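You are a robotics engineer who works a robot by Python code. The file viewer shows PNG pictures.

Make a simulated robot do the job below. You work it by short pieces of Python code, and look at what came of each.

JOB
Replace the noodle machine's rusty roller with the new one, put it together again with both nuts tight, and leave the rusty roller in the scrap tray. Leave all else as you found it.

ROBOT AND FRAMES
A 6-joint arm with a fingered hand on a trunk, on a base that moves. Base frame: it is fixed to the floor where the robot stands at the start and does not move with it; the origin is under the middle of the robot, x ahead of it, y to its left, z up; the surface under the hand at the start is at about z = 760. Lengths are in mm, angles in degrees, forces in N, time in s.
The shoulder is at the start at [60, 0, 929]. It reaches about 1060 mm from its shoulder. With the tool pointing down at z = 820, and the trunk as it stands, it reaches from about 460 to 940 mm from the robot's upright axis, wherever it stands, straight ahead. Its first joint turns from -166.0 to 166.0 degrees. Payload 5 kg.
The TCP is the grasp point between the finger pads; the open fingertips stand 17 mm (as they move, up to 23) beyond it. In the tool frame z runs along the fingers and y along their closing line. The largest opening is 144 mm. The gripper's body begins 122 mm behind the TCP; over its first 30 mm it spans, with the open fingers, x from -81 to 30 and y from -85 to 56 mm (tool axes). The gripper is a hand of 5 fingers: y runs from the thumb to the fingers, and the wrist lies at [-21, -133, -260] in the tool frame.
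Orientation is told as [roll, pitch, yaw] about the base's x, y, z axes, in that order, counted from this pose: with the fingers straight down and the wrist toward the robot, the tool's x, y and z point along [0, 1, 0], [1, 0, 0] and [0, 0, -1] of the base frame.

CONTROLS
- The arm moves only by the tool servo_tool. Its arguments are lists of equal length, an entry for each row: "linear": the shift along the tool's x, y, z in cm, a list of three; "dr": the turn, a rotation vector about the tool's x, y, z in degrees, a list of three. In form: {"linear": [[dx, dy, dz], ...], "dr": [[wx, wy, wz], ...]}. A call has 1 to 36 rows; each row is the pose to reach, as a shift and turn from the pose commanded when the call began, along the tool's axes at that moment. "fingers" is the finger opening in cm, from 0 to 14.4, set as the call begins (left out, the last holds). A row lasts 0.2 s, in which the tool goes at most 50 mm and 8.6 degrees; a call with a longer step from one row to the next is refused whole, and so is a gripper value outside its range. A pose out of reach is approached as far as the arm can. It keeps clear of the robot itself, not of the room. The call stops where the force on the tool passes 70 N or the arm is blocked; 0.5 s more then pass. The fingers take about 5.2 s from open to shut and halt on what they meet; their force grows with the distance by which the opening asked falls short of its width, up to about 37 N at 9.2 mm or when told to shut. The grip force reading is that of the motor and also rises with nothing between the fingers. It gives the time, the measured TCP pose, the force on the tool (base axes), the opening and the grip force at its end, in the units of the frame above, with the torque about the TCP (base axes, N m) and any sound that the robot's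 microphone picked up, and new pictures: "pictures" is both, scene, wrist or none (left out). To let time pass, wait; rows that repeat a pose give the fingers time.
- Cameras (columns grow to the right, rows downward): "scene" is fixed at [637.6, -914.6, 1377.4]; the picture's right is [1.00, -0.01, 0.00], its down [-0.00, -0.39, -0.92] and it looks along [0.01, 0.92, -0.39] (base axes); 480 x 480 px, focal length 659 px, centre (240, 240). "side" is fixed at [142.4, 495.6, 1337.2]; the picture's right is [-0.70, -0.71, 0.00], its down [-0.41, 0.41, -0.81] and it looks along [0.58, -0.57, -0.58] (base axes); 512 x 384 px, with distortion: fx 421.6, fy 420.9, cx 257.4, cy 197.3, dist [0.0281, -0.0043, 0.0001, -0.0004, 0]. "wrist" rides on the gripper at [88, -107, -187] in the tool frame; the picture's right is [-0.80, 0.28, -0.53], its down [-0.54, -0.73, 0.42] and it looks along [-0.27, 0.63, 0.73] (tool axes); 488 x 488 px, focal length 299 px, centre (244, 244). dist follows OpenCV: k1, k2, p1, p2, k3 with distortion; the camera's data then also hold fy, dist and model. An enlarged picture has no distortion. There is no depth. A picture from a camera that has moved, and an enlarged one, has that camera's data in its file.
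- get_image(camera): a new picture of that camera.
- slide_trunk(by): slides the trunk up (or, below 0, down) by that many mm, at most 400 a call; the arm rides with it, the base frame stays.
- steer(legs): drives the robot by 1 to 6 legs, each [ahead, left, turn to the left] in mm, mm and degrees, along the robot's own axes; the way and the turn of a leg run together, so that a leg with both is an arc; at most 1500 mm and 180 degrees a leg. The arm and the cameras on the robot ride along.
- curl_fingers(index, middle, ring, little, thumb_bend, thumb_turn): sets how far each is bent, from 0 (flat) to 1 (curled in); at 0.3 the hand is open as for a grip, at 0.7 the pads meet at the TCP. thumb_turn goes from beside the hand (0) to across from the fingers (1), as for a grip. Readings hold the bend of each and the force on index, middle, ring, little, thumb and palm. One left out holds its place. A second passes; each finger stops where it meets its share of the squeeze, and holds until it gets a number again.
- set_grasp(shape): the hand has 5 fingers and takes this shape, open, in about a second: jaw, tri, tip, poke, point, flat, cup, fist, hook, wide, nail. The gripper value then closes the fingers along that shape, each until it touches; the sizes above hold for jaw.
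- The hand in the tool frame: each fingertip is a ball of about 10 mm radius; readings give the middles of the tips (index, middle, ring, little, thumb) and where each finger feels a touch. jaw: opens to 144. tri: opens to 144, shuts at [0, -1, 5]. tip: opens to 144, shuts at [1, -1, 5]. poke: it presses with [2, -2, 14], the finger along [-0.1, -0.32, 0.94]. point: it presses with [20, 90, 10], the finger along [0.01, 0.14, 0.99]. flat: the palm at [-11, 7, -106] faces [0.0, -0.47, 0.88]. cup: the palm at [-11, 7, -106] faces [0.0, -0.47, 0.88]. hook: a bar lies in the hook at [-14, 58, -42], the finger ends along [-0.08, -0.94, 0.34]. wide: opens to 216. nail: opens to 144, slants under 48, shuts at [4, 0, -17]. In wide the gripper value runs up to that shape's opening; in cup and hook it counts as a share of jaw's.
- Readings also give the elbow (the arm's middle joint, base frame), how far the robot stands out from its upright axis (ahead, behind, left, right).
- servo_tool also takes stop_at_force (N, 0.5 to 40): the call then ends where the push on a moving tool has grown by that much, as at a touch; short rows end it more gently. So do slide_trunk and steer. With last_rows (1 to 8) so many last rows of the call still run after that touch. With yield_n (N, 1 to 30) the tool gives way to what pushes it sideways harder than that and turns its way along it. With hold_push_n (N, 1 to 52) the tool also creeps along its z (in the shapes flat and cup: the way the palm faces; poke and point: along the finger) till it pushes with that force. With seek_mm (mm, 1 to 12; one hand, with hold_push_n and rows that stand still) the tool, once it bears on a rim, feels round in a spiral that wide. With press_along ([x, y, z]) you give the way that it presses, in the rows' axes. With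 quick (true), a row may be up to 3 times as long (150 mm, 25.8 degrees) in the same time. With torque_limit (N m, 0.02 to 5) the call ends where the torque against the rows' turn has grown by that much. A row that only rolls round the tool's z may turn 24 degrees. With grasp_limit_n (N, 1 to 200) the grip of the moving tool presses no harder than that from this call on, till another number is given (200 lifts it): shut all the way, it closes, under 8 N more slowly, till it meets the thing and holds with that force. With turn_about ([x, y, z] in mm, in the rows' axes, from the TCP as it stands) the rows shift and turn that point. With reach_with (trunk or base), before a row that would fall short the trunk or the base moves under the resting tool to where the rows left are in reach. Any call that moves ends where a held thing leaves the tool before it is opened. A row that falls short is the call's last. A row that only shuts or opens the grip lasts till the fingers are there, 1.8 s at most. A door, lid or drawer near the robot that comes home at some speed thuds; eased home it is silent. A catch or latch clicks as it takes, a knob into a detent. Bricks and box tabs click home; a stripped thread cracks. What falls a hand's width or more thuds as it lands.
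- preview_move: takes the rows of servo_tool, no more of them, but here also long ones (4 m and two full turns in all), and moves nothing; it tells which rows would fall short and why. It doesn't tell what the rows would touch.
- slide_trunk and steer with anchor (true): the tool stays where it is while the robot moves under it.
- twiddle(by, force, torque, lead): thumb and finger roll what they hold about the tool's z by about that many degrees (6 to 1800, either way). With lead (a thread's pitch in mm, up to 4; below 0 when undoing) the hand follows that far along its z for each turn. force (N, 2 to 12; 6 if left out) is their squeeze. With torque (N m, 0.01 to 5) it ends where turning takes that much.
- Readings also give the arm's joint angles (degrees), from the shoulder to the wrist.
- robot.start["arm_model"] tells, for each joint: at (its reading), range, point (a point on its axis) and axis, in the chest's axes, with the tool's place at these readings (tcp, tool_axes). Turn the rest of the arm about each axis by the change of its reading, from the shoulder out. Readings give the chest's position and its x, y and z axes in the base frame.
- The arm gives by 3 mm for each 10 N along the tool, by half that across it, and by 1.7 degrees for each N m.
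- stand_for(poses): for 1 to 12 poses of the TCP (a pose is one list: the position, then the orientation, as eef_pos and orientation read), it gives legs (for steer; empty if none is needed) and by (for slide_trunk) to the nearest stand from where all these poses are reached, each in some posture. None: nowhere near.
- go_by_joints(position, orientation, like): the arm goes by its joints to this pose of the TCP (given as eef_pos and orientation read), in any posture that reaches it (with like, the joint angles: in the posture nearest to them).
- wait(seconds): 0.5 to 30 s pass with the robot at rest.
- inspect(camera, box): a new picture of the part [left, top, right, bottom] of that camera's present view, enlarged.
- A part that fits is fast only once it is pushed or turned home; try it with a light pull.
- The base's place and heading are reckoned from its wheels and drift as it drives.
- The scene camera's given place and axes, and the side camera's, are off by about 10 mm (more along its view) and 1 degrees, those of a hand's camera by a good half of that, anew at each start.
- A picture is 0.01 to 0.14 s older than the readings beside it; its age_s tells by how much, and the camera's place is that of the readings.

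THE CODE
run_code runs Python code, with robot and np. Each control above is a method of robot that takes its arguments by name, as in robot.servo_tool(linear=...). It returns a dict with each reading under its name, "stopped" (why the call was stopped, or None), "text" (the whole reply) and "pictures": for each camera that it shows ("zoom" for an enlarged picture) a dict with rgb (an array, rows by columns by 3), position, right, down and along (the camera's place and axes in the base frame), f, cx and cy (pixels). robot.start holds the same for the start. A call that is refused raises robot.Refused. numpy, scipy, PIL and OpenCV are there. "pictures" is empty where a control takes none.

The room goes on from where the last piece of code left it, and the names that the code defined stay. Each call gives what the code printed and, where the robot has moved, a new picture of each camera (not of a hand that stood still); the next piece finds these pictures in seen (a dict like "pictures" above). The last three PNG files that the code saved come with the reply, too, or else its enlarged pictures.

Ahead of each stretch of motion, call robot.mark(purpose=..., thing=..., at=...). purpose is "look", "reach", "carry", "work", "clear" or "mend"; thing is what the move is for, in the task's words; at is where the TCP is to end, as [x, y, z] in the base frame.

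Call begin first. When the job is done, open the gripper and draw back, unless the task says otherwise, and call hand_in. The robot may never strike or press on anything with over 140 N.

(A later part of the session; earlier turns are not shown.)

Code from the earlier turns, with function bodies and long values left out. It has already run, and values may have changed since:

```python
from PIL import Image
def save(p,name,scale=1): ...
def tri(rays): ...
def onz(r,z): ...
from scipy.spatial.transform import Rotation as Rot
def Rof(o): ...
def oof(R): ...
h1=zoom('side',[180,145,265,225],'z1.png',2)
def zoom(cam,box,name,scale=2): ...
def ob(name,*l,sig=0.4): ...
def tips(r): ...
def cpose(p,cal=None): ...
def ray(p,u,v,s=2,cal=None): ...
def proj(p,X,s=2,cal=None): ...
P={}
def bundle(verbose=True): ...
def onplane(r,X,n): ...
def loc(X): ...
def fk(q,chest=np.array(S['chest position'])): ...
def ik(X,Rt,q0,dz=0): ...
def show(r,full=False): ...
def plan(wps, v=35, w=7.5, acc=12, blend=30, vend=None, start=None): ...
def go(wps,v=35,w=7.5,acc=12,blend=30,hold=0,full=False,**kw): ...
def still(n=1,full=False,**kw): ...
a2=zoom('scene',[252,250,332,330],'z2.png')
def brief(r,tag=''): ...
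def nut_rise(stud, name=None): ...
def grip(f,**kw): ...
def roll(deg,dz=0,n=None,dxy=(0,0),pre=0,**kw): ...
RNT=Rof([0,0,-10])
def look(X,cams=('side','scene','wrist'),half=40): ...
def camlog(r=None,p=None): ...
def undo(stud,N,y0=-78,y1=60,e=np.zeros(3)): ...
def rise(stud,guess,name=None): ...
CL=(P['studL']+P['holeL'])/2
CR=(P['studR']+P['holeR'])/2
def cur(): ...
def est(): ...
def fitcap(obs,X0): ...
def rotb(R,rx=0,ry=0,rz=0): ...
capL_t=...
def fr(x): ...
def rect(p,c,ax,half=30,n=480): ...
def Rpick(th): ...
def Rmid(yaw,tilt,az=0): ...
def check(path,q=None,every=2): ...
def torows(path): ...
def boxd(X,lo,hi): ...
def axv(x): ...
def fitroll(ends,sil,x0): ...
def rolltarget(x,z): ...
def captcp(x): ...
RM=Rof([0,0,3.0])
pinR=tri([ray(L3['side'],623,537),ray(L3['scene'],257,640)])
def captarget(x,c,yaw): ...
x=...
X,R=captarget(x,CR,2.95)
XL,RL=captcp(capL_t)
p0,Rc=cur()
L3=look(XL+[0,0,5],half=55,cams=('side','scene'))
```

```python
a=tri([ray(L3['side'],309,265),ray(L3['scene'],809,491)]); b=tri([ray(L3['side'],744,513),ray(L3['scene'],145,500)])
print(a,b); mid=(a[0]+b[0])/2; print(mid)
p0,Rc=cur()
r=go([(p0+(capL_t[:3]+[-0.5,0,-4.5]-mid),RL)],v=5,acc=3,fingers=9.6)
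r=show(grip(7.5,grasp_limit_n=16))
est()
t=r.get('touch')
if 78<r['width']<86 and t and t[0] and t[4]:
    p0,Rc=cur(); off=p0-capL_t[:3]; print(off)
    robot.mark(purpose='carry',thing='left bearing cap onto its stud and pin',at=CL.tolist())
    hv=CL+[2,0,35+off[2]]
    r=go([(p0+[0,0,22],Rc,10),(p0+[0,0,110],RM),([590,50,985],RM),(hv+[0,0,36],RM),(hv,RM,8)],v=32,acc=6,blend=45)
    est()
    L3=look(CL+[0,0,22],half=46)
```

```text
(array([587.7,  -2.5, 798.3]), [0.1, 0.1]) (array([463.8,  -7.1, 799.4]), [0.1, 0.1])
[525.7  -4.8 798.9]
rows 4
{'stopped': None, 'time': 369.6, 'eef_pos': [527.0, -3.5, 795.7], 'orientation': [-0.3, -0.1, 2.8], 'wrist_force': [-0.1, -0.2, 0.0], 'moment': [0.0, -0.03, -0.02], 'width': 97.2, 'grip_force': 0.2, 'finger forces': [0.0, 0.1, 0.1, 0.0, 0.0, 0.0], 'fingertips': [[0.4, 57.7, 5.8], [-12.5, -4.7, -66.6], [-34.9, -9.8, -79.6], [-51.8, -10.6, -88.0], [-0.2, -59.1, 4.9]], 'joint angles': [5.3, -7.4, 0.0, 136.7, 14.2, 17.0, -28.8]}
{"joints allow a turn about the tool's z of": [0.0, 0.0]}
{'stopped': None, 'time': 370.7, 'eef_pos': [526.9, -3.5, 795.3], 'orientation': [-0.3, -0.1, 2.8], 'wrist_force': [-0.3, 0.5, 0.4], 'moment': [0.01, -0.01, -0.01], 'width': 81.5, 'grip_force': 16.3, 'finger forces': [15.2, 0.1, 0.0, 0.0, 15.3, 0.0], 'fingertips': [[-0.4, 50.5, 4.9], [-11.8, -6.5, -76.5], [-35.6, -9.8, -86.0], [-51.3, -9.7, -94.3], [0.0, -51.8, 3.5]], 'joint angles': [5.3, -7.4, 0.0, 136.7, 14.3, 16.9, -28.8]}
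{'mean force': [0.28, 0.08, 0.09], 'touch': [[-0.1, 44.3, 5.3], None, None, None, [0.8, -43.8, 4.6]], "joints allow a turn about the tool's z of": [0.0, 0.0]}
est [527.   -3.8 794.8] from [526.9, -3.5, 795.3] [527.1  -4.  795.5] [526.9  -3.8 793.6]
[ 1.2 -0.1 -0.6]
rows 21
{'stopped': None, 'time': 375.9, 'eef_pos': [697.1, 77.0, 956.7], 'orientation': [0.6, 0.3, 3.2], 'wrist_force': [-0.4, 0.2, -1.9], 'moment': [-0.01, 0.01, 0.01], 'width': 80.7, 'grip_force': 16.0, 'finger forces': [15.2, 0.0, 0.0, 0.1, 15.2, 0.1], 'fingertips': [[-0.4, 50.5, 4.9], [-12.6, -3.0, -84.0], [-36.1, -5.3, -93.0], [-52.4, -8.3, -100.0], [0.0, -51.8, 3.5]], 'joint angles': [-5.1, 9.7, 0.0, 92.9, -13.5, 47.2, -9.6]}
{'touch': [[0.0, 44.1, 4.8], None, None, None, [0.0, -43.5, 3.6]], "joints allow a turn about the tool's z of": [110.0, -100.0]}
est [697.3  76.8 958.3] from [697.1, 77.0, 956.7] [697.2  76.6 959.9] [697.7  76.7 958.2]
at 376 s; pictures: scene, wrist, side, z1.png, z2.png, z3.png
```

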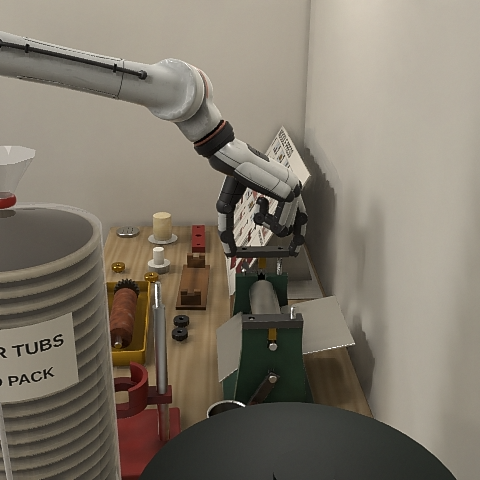

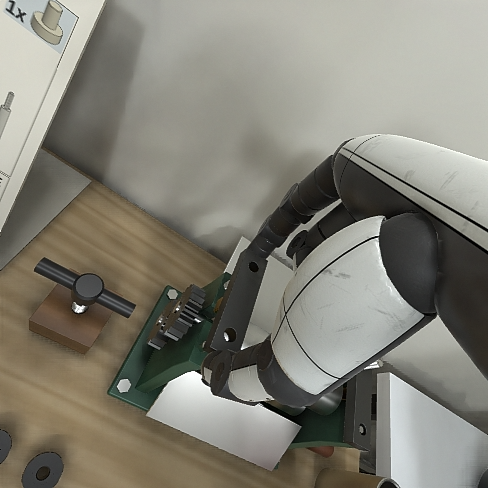

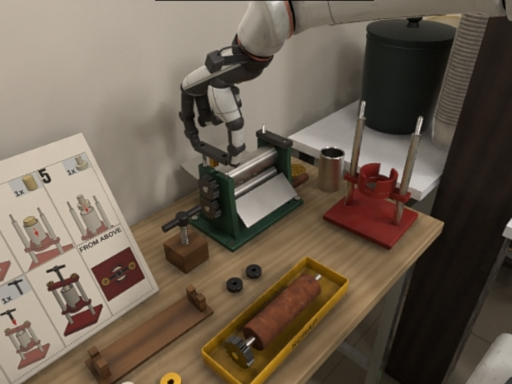

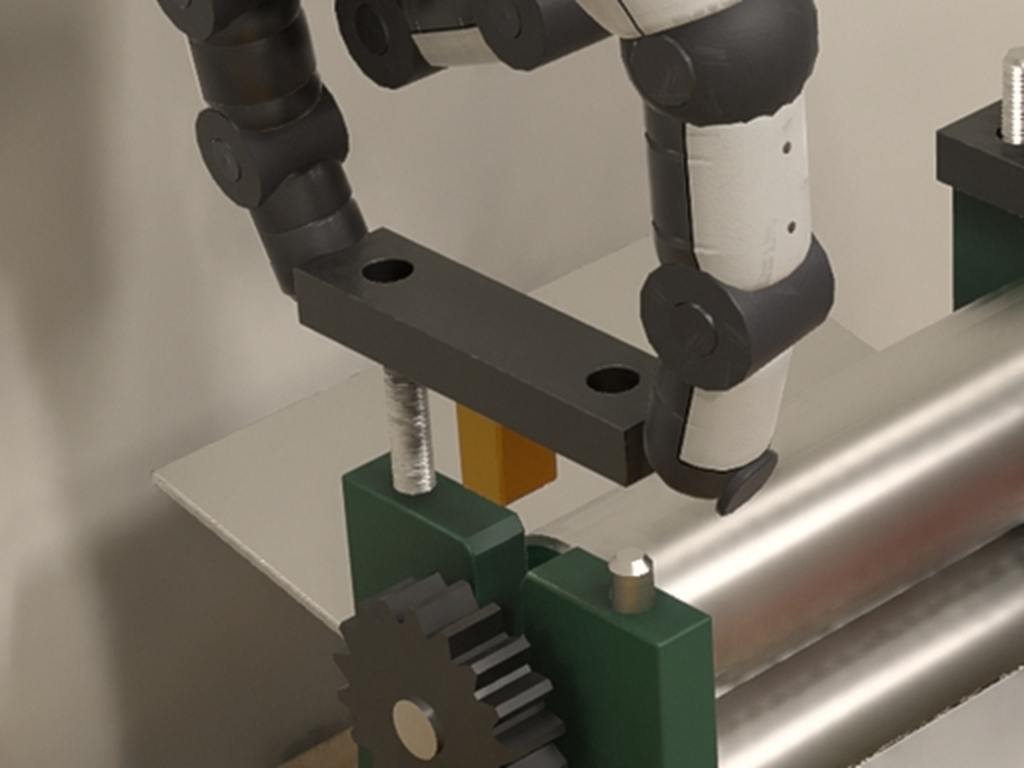

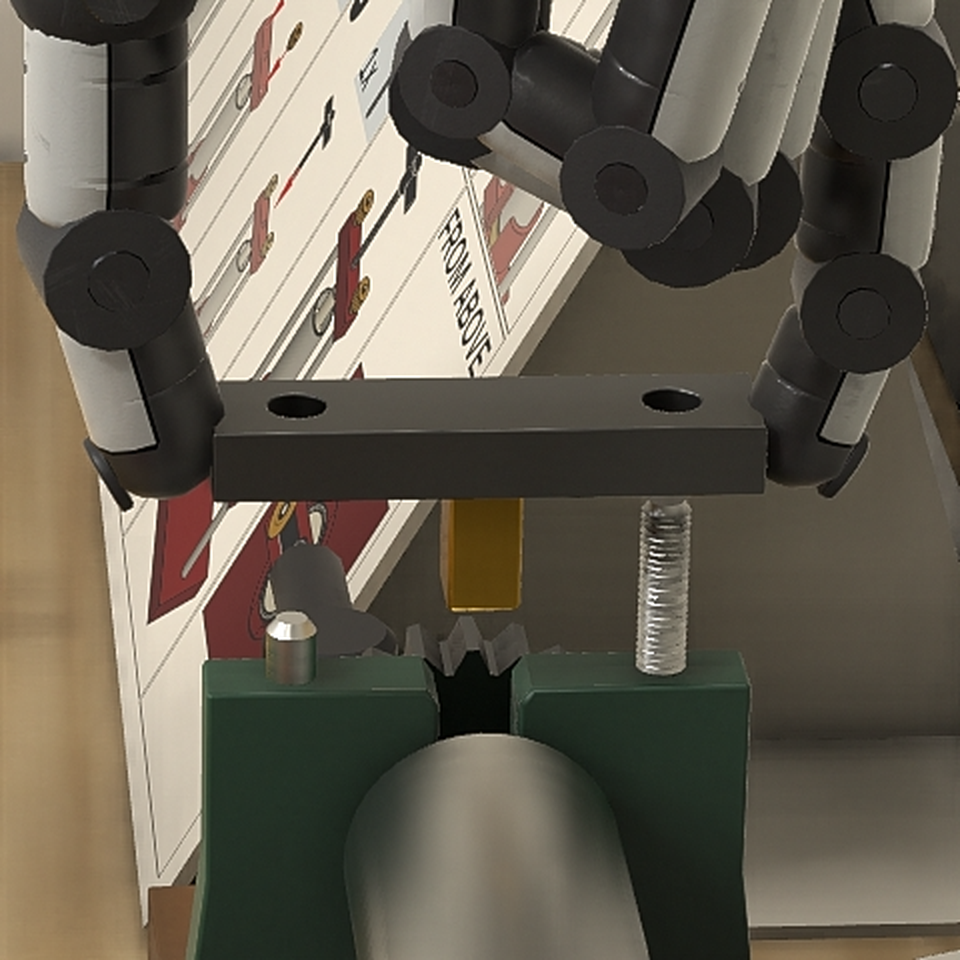

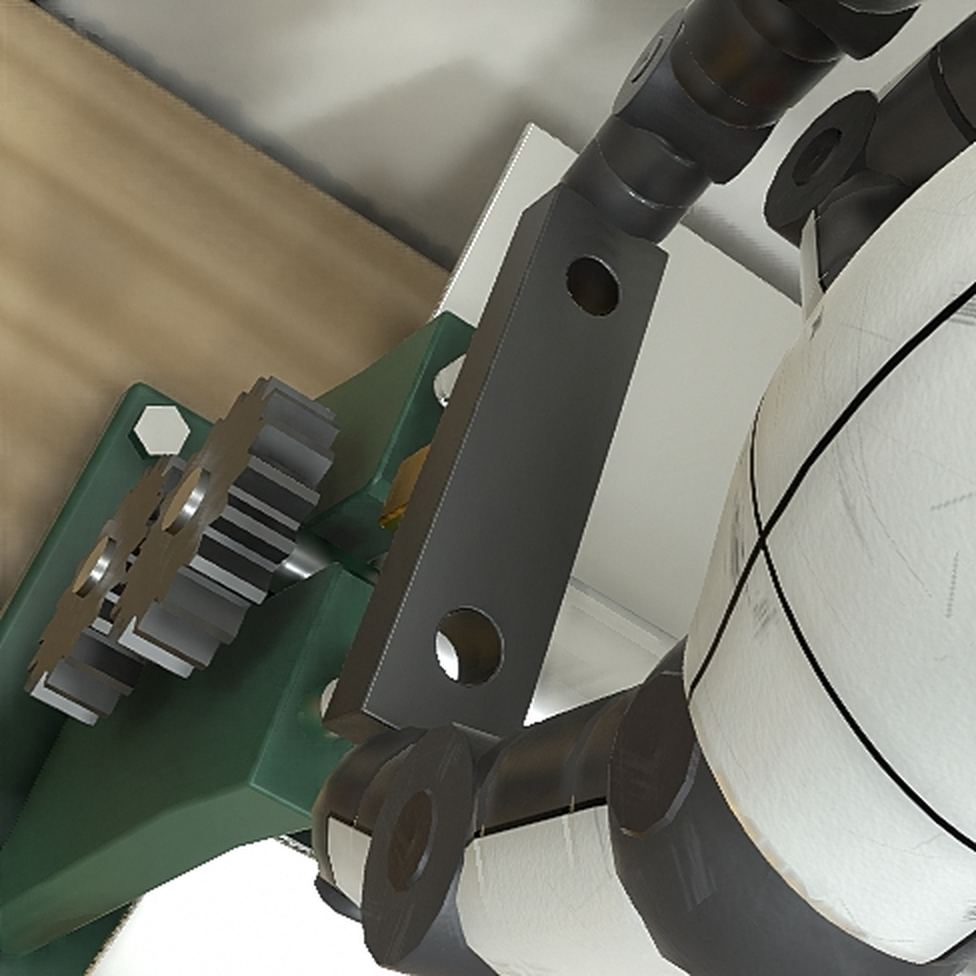

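```python
x=fitcap([(L3['side'],dict(s=(388,269),p=(613,379),bl=(294,268),br=(383,227),fl=(624,429),flb=(626,487),blb=(300,321),tfl=(503,507),tbl=(463,484),tfr=(556,477))),
(L3['scene'],dict(s=(671,400),p=(297,405),br=(767,426),brb=(764,493),fr=(215,434),frb=(213,501),bl=(750,373),tfr=(451,611),tbr=(521,609))),
(L3['wrist'],dict(s=(593,285),p=(468,646),fl=(362,709),flb=(322,723),bl=(562,182),blb=(523,212),br=(669,255),tfl=(378,525)))],CL+[0,0,35])
pinL=tri([ray(L3['side'],630,555),ray(L3['scene'],292,617)]); print(pinL,P['holeL'],P['studL'], tri([ray(h1,334,70),ray(a2,334,94)]))
X,R=captarget(x,CL,2.9); print(X,oof(R))
r=go([(X+[0,0,32,],R,1.3),(X+[0,0,24],R,2),(X+[0,0,4],R,3),(X+[0,0,-3.5],R,1.6)],v=3,acc=2,stop_at_force=5)
est()
L3=look(CL+[0,0,-3],half=55)
```

```text
cap [696.1  77.9 957.9] rpy [-0.5  0.3  3.2] wrist off [ 0.5 -0.2  1.3] cost 10.6 sd [0.1 0.1 0.1 0.5 0.1 0.1]
(array([665.5,  75.1, 921.5]), [0.1, 0.1]) [665.3  75.1 923.3] [725.5  78.1 941.1] (array([725.6,  77.9, 941.3]), [0.2, 0.2])
[696.6  75.5 923.6] [ 1.1 -0.   2.9]
rows 19
{'stopped': "stopped in row 19: the force on the tool changed by as much as was asked; the commanded pose now lies on the row's line, as far along as the tool got", 'time': 380.5, 'eef_pos': [697.6, 74.9, 922.6], 'orientation': [0.9, -0.1, 2.7], 'wrist_force': [1.0, 1.1, 0.2], 'moment': [0.01, 0.08, -0.02], 'width': 80.8, 'grip_force': 15.6, 'finger forces': [16.1, 0.0, 0.1, 0.1, 15.8, 0.0], 'fingertips': [[-0.4, 50.5, 4.9], [-12.6, -3.0, -84.0], [-36.1, -5.3, -93.0], [-52.8, -7.9, -100.6], [-1.9, -52.1, 3.8]], 'joint angles': [-4.8, 10.4, 0.0, 97.2, -11.5, 41.0, -7.5]}
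{'touch': [[0.1, 44.0, 4.5], None, None, None, [-0.6, -44.2, 4.0]], "joints allow a turn about the tool's z of": [120.0, -110.0], 'stopped in row 19': "the force on the tool changed by as much as was asked; the commanded pose now lies on the row's line, as far along as the tool got"}
est [697.   75.2 923.2] from [697.6, 74.9, 922.6] [696.9  75.  924.1] [696.7  75.8 923. ]
at 381 s; pictures: scene, wrist, side, z1.png, z2.png, z3.png
```

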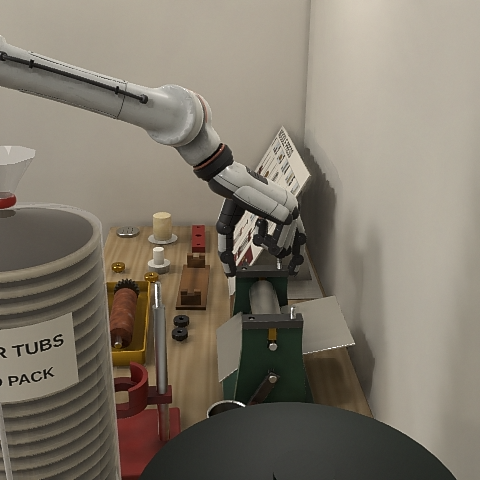

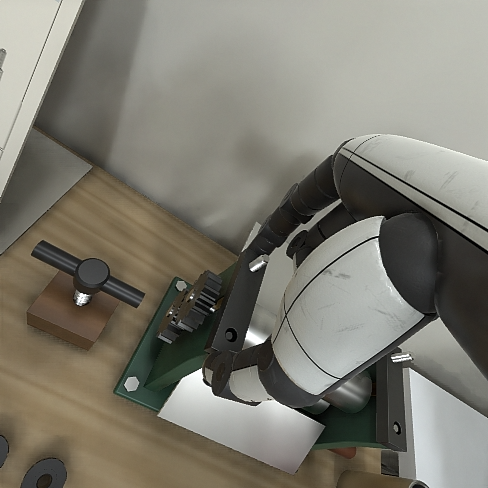

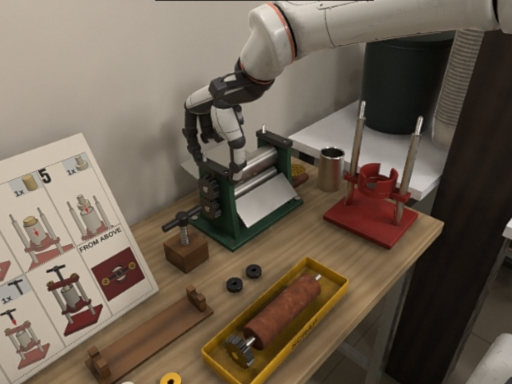

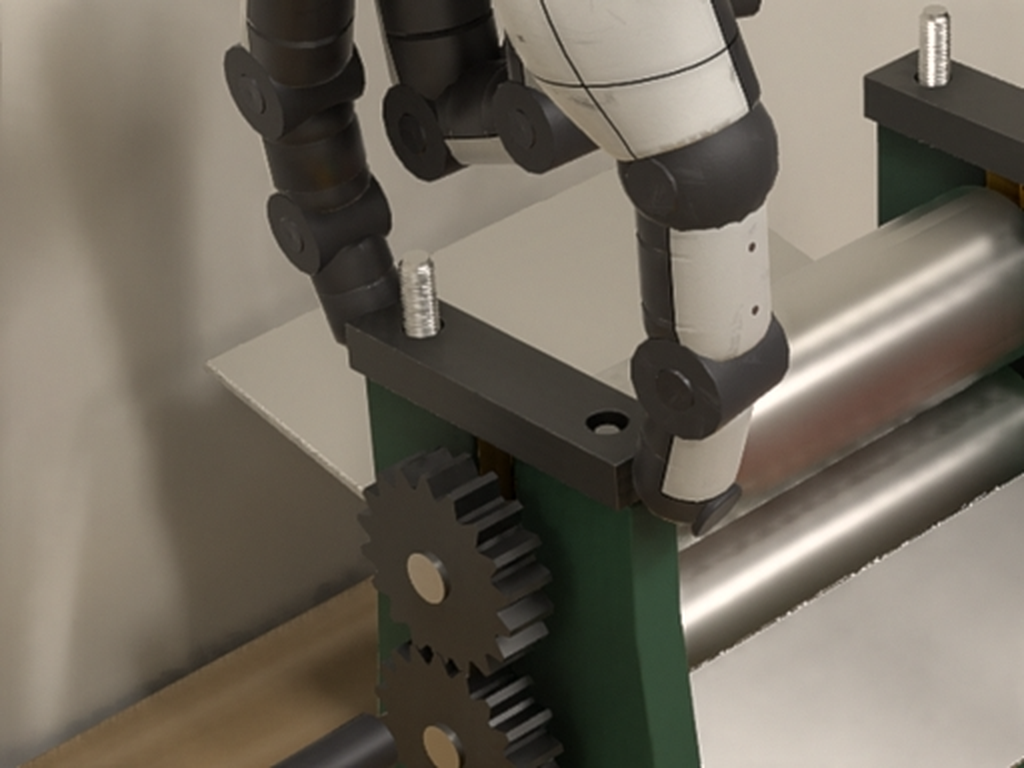

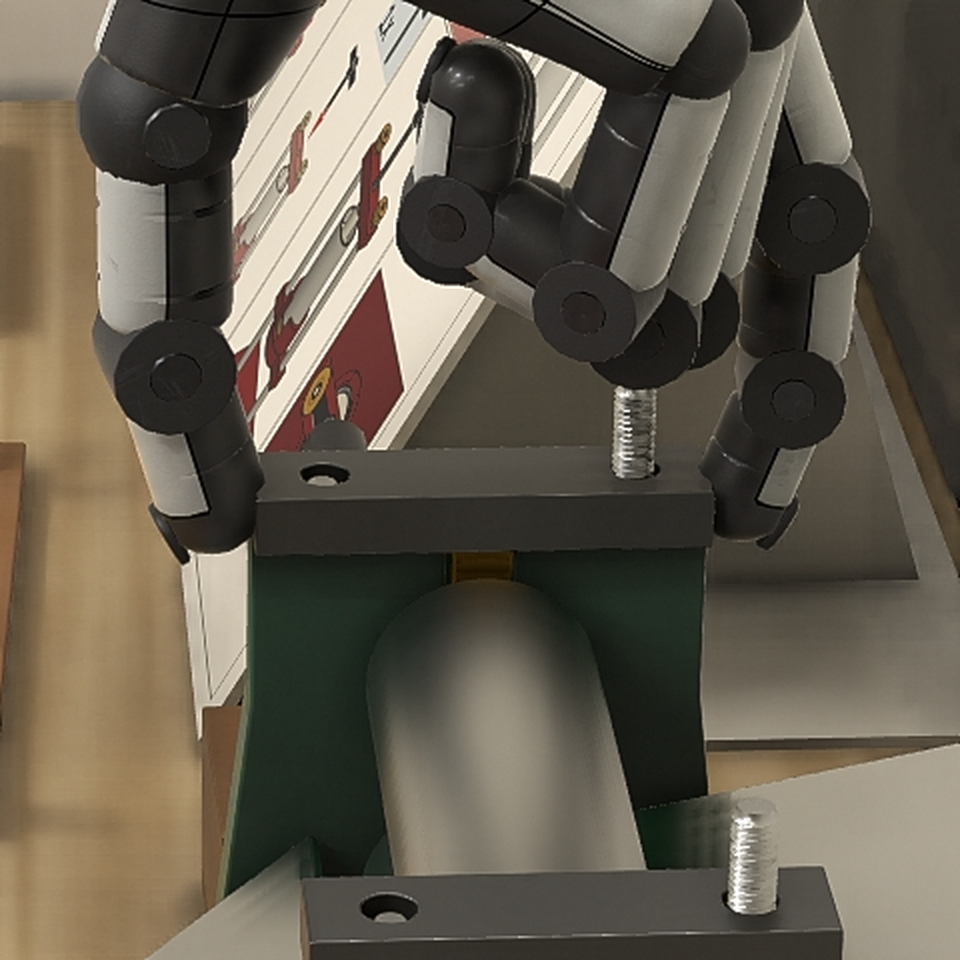

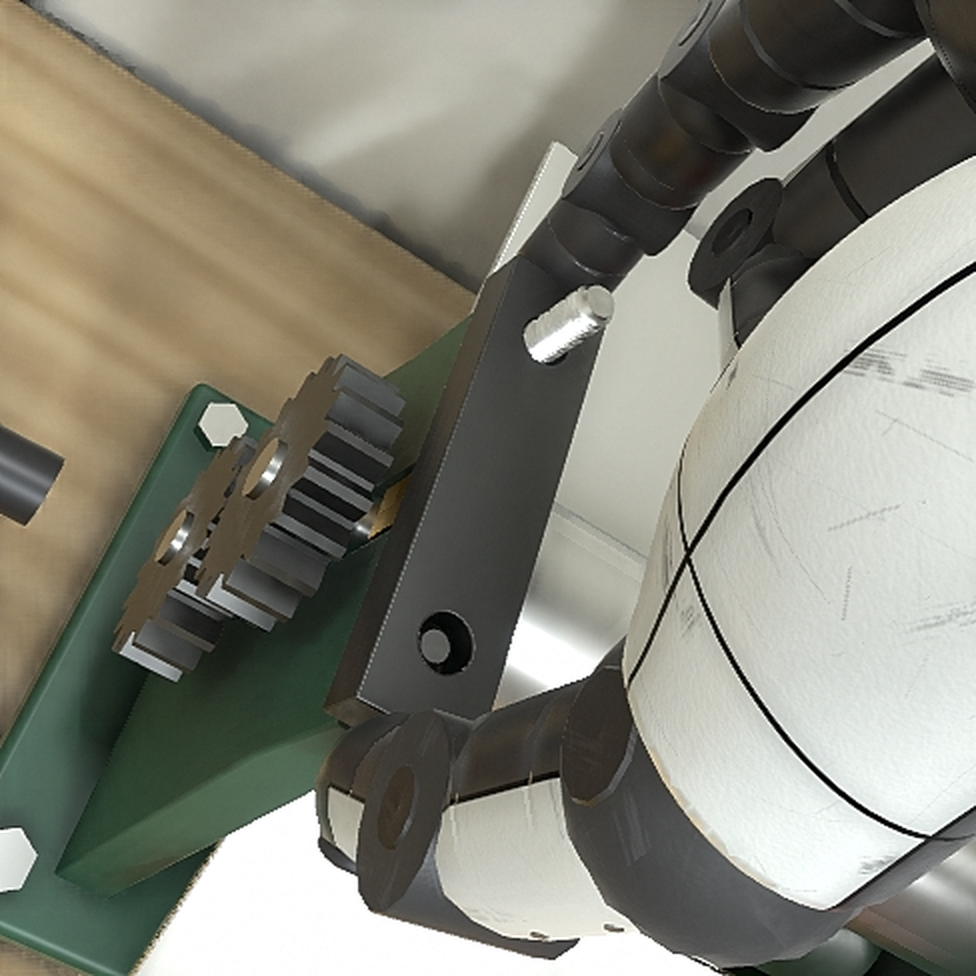

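```python
N1=zoom('side',[200,245,286,309],'z1.png'); N2=zoom('scene',[140,288,220,368],'z2.png')
p0,Rc=cur()
robot.mark(purpose='clear',thing='left bearing cap',at=(p0+[0,0,45]).tolist())
path=[(p0,Rc)]+plan([(p0+[0,0,45],RM)],v=16,acc=7)
brief(robot.servo_tool(**torows(path),fingers=10.2),'open')
NL=np.array([551.5,161,779.])
robot.mark(purpose='reach',thing='left nut',at=NL.tolist())
r=go([([650,95,975],RM),([565,155,930],RNT),(NL+[0,0,70],RNT),(NL+[0,0,17],RNT,14)],v=32,acc=7,blend=45,fingers=4.4)
est()
N3=zoom('side',[195,240,281,304],'z3.png'); N4=zoom('scene',[140,275,220,355],'z4.png')
a=np.asarray(Image.open('z1.png'));b=np.asarray(Image.open('z2.png'))
Image.fromarray(np.hstack([a[:,250:750],b[:768,250:750]])).save('z5.png')
```

```text
open None t 383.1 [696.6, 75.5, 966.2] [-0.1, -0.1, 3.0] F [0.1, -1.0, -0.2] M [-0.01, -0.02, 0.0] w 102.5 ff 0.0 0.1 {}
rows 16
{'stopped': None, 'time': 386.6, 'eef_pos': [552.2, 161.1, 797.6], 'orientation': [-0.1, -0.1, -9.9], 'wrist_force': [-0.1, -0.1, -0.1], 'moment': [-0.02, 0.01, -0.02], 'width': 43.4, 'grip_force': 0.0, 'finger forces': [0.0, 0.0, 0.0, 0.0, 0.1, 0.1], 'fingertips': [[-0.5, 31.2, 5.7], [-12.8, -4.7, -68.0], [-35.2, -10.3, -79.7], [-52.7, -11.8, -88.2], [0.3, -33.4, 3.2]], 'joint angles': [-24.5, 1.0, 0.0, 127.4, -55.5, 32.0, 64.2]}
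{"joints allow a turn about the tool's z of": [190.0, -10.0]}
est [552.6 161.  797.4] from [552.2, 161.1, 797.6] [552.4 161.4 798.6] [553.3 160.5 795.9]
at 387 s; pictures: scene, wrist, side, z3.png, z4.png, z5.png
```

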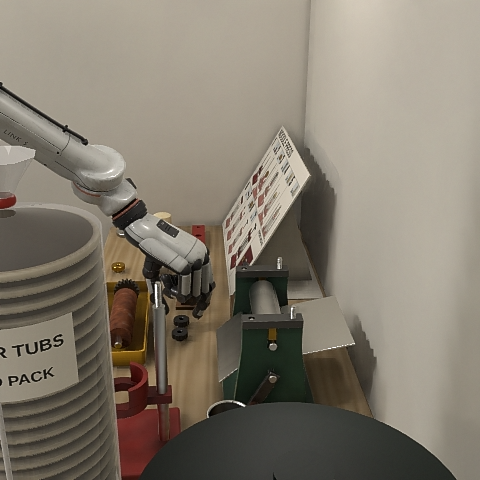

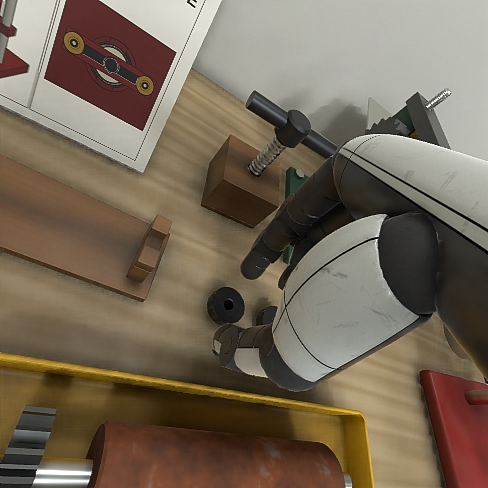

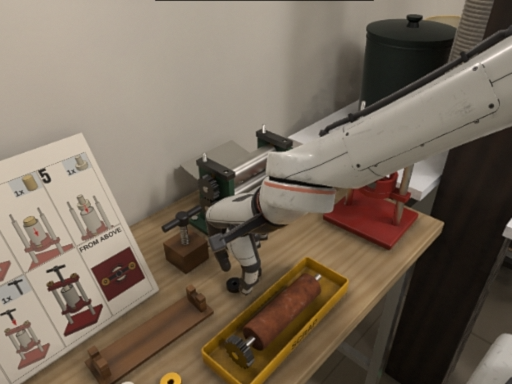

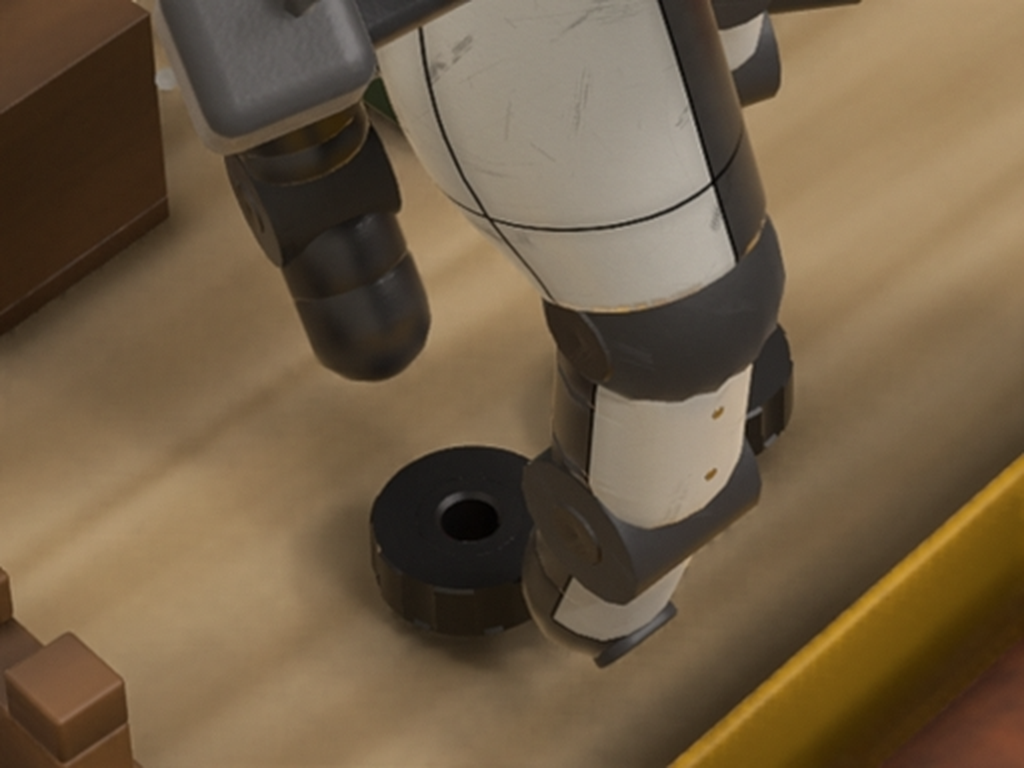

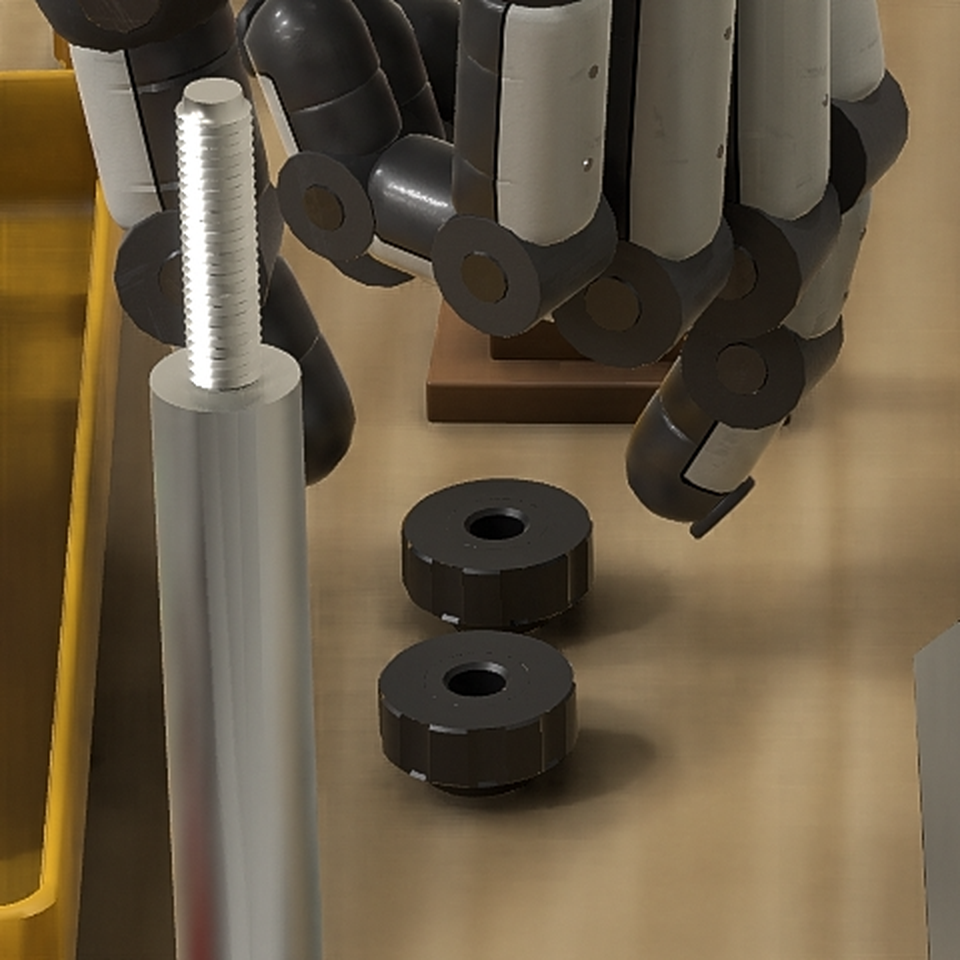

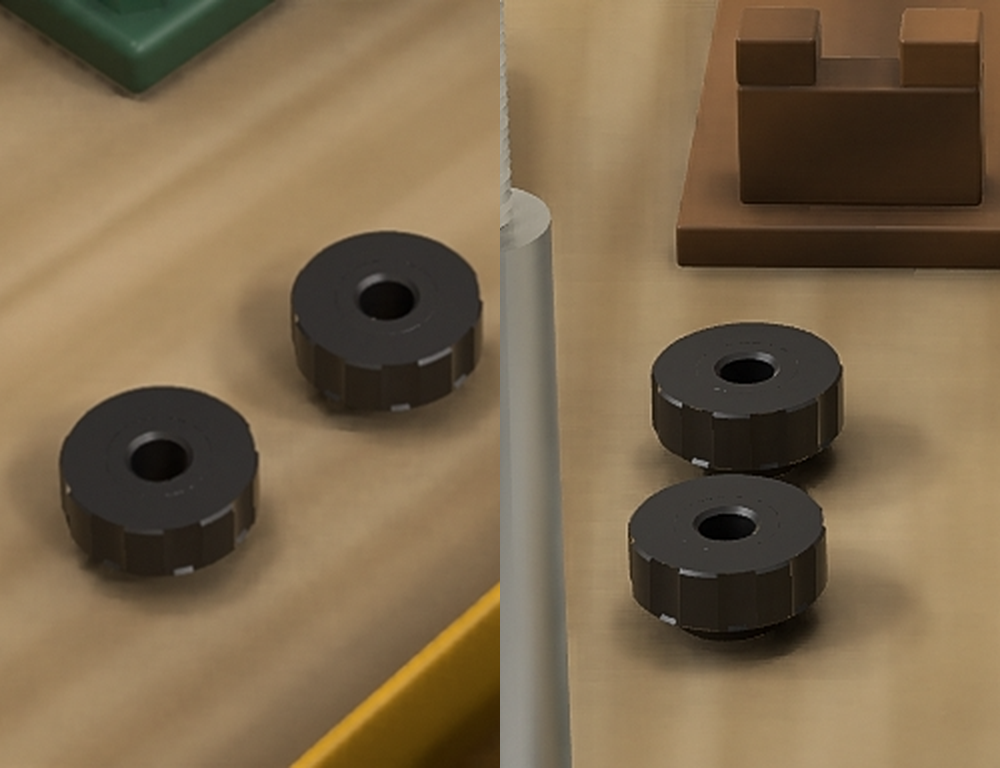

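```python
nL=tri([ray(N1,409,457),ray(N2,497,368)]); nR=tri([ray(N1,636,297),ray(N2,476,524)]); print(nL,nR)
a=tri([ray(N3,373,323),ray(N4,686,461)]); b=tri([ray(N3,597,582),ray(N4,285,417)]); print(a,b)
mid=(a[0]+b[0])/2; print(mid)
p0,Rc=cur()
d=nL[0]-mid; d[2]=778.8-p0[2]
r=go([(p0+d,RNT)],v=4,acc=2,fingers=3.9,stop_at_force=2.5)
r=show(grip(2.0,grasp_limit_n=9))
est()
L3=look(NL,half=40)
```

```text
(array([550. , 162. , 777.8]), [0.0, 0.0]) (array([550.4, 114.4, 777.8]), [0.2, 0.2])
(array([579.9, 155.1, 792.5]), [0.5, 0.5]) (array([516.5, 166.7, 793.9]), [0.5, 0.5])
[548.2 160.9 793.2]
rows 7
{'stopped': None, 'time': 388.3, 'eef_pos': [551.8, 161.5, 779.5], 'orientation': [-0.1, -0.1, -9.9], 'wrist_force': [1.2, 0.2, 0.7], 'moment': [0.01, 0.01, 0.02], 'width': 36.7, 'grip_force': 0.0, 'finger forces': [0.0, 0.0, 0.1, 0.0, 0.0, 0.0], 'fingertips': [[0.1, 29.3, 6.0], [-11.7, -6.3, -67.7], [-35.2, -10.3, -79.7], [-52.7, -11.8, -88.2], [0.3, -31.4, 5.1]], 'joint angles': [-24.6, 3.0, 0.0, 128.2, -59.3, 30.0, 69.8]}
{"joints allow a turn about the tool's z of": [190.0, -10.0]}
{'stopped': None, 'time': 389.6, 'eef_pos': [551.8, 161.6, 779.6], 'orientation': [-0.1, -0.1, -9.9], 'wrist_force': [-0.2, -0.3, -0.6], 'moment': [-0.01, 0.02, 0.02], 'width': 24.2, 'grip_force': 8.6, 'finger forces': [8.1, 0.0, 0.1, 0.1, 8.1, 0.0], 'fingertips': [[0.1, 21.4, 6.6], [-12.7, -6.3, -75.8], [-35.6, -10.1, -86.9], [-50.6, -9.2, -94.8], [-0.1, -21.9, 4.3]], 'joint angles': [-24.6, 3.0, 0.0, 128.2, -59.3, 30.0, 69.8]}
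{'mean force': [-0.15, 0.36, -0.03], 'touch': [[0.0, 14.0, 4.5], None, None, None, [1.1, -14.5, 3.6]], "joints allow a turn about the tool's z of": [190.0, -10.0]}
est [552.5 161.9 779.2] from [551.8, 161.6, 779.6] [553.1 162.2 780.2] [552.6 161.7 777.9]
at 390 s; pictures: scene, wrist, side, z1.png, z2.png, z3.png
```

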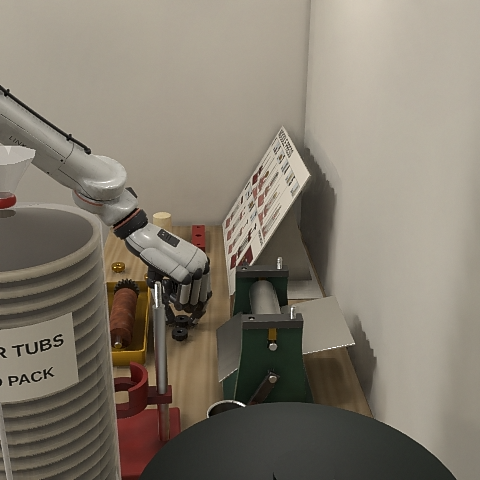

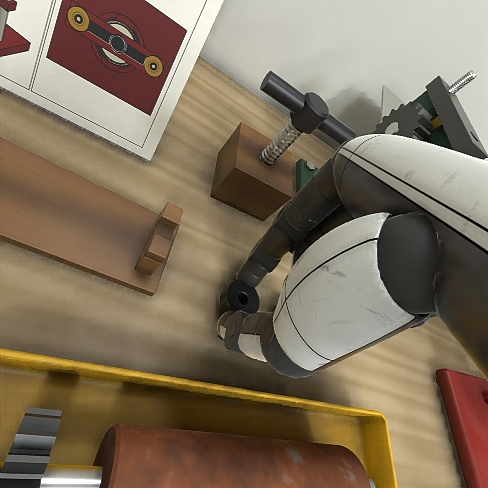

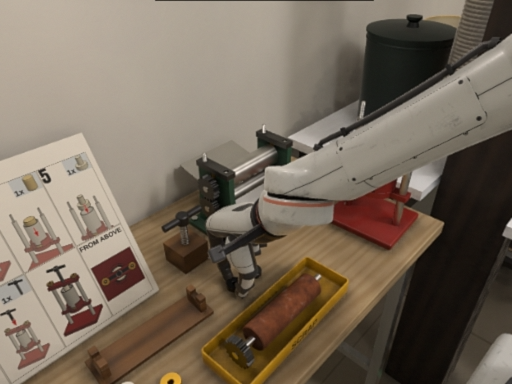

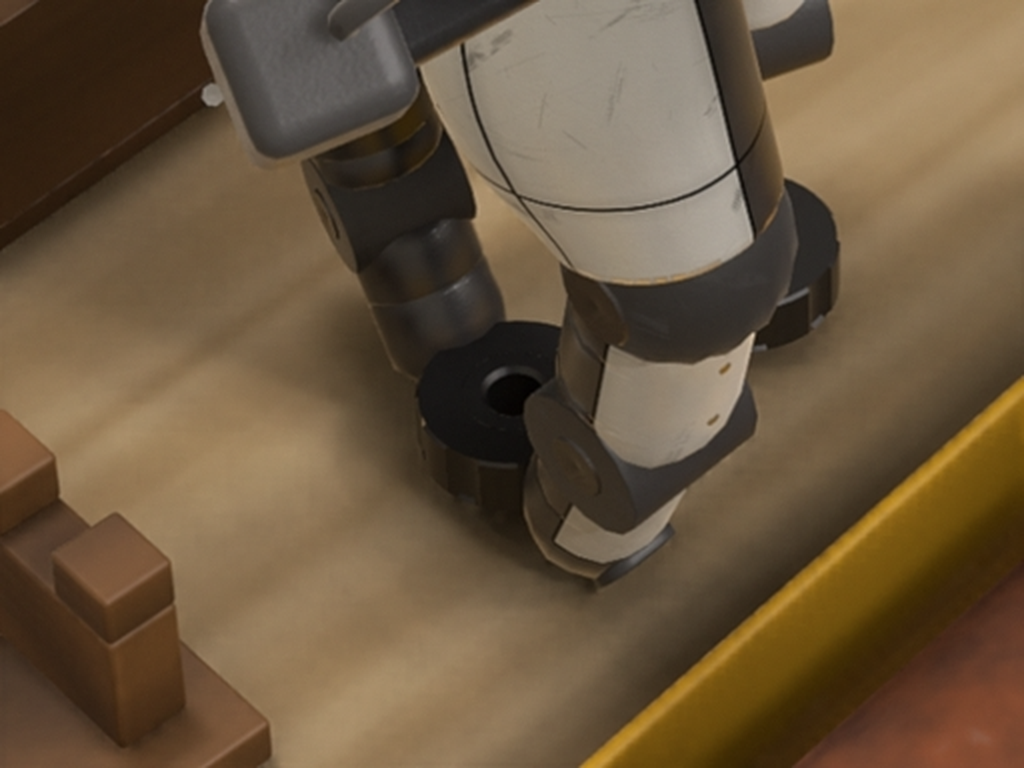

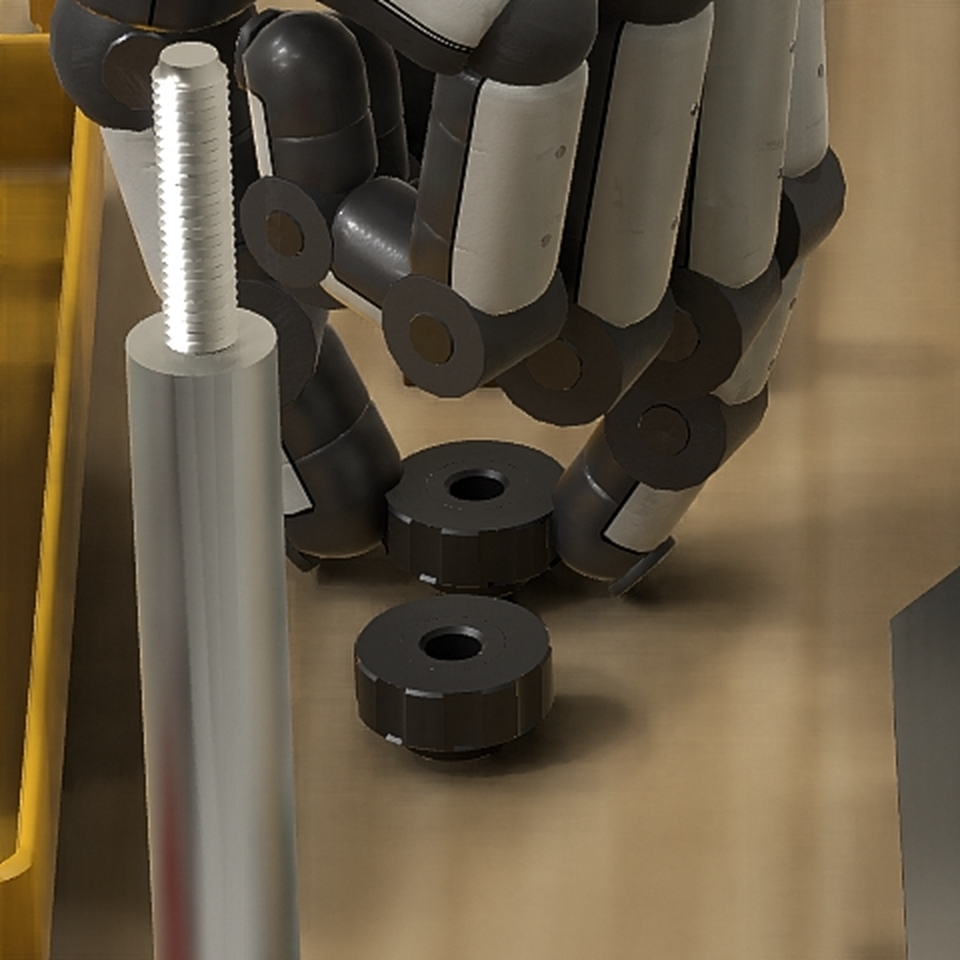

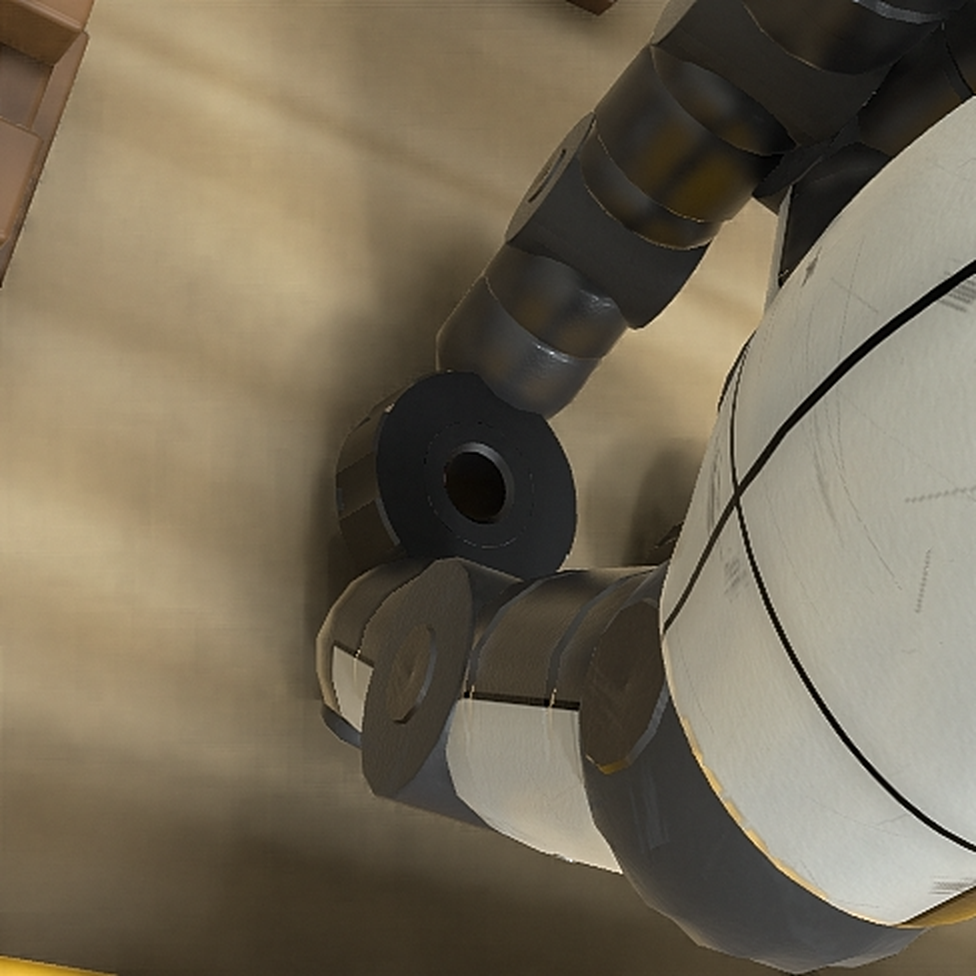

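```python
p0,Rc=cur()
RW=Rof([0,0,48])
robot.mark(purpose='carry',thing='left nut onto its stud',at=(P['studL']+[0,0,4]).tolist())
hv=P['studL']+[0.3,0.3,22]
r=go([(p0+[0,0,20],Rc,10),(p0+[0,0,100],Rc),([595,140,975],Rof([0,0,3])),(hv+[-10,3,28],Rof([0,0,44])),(hv,RW,8)],v=32,w=8,acc=6,blend=40)
est()
L3=look(P['studL']+[0,0,10],half=40)
```

```text
rows 21
{'stopped': None, 'time': 394.4, 'eef_pos': [726.0, 75.8, 958.4], 'orientation': [0.3, 0.1, 48.0], 'wrist_force': [-0.6, 0.6, 0.5], 'moment': [-0.02, -0.06, 0.0], 'width': 24.2, 'grip_force': 9.1, 'finger forces': [8.0, 0.0, 0.0, 0.0, 7.9, 0.1], 'fingertips': [[0.1, 21.4, 6.6], [-12.6, -3.1, -84.1], [-35.5, -6.8, -93.2], [-52.5, -7.9, -99.7], [-0.1, -21.9, 4.3]], 'joint angles': [3.7, 24.2, 0.0, 73.3, 12.5, 72.7, -82.2]}
{'touch': [[-0.2, 13.6, 5.7], None, None, None, [1.5, -14.0, 4.1]], "joints allow a turn about the tool's z of": [140.0, -50.0]}
est [725.6  76.5 959.6] from [726.0, 75.8, 958.4] [724.9  77.3 961.4] [726.   76.5 959.1]
at 394 s; pictures: scene, wrist, side, z1.png, z2.png, z3.png
```

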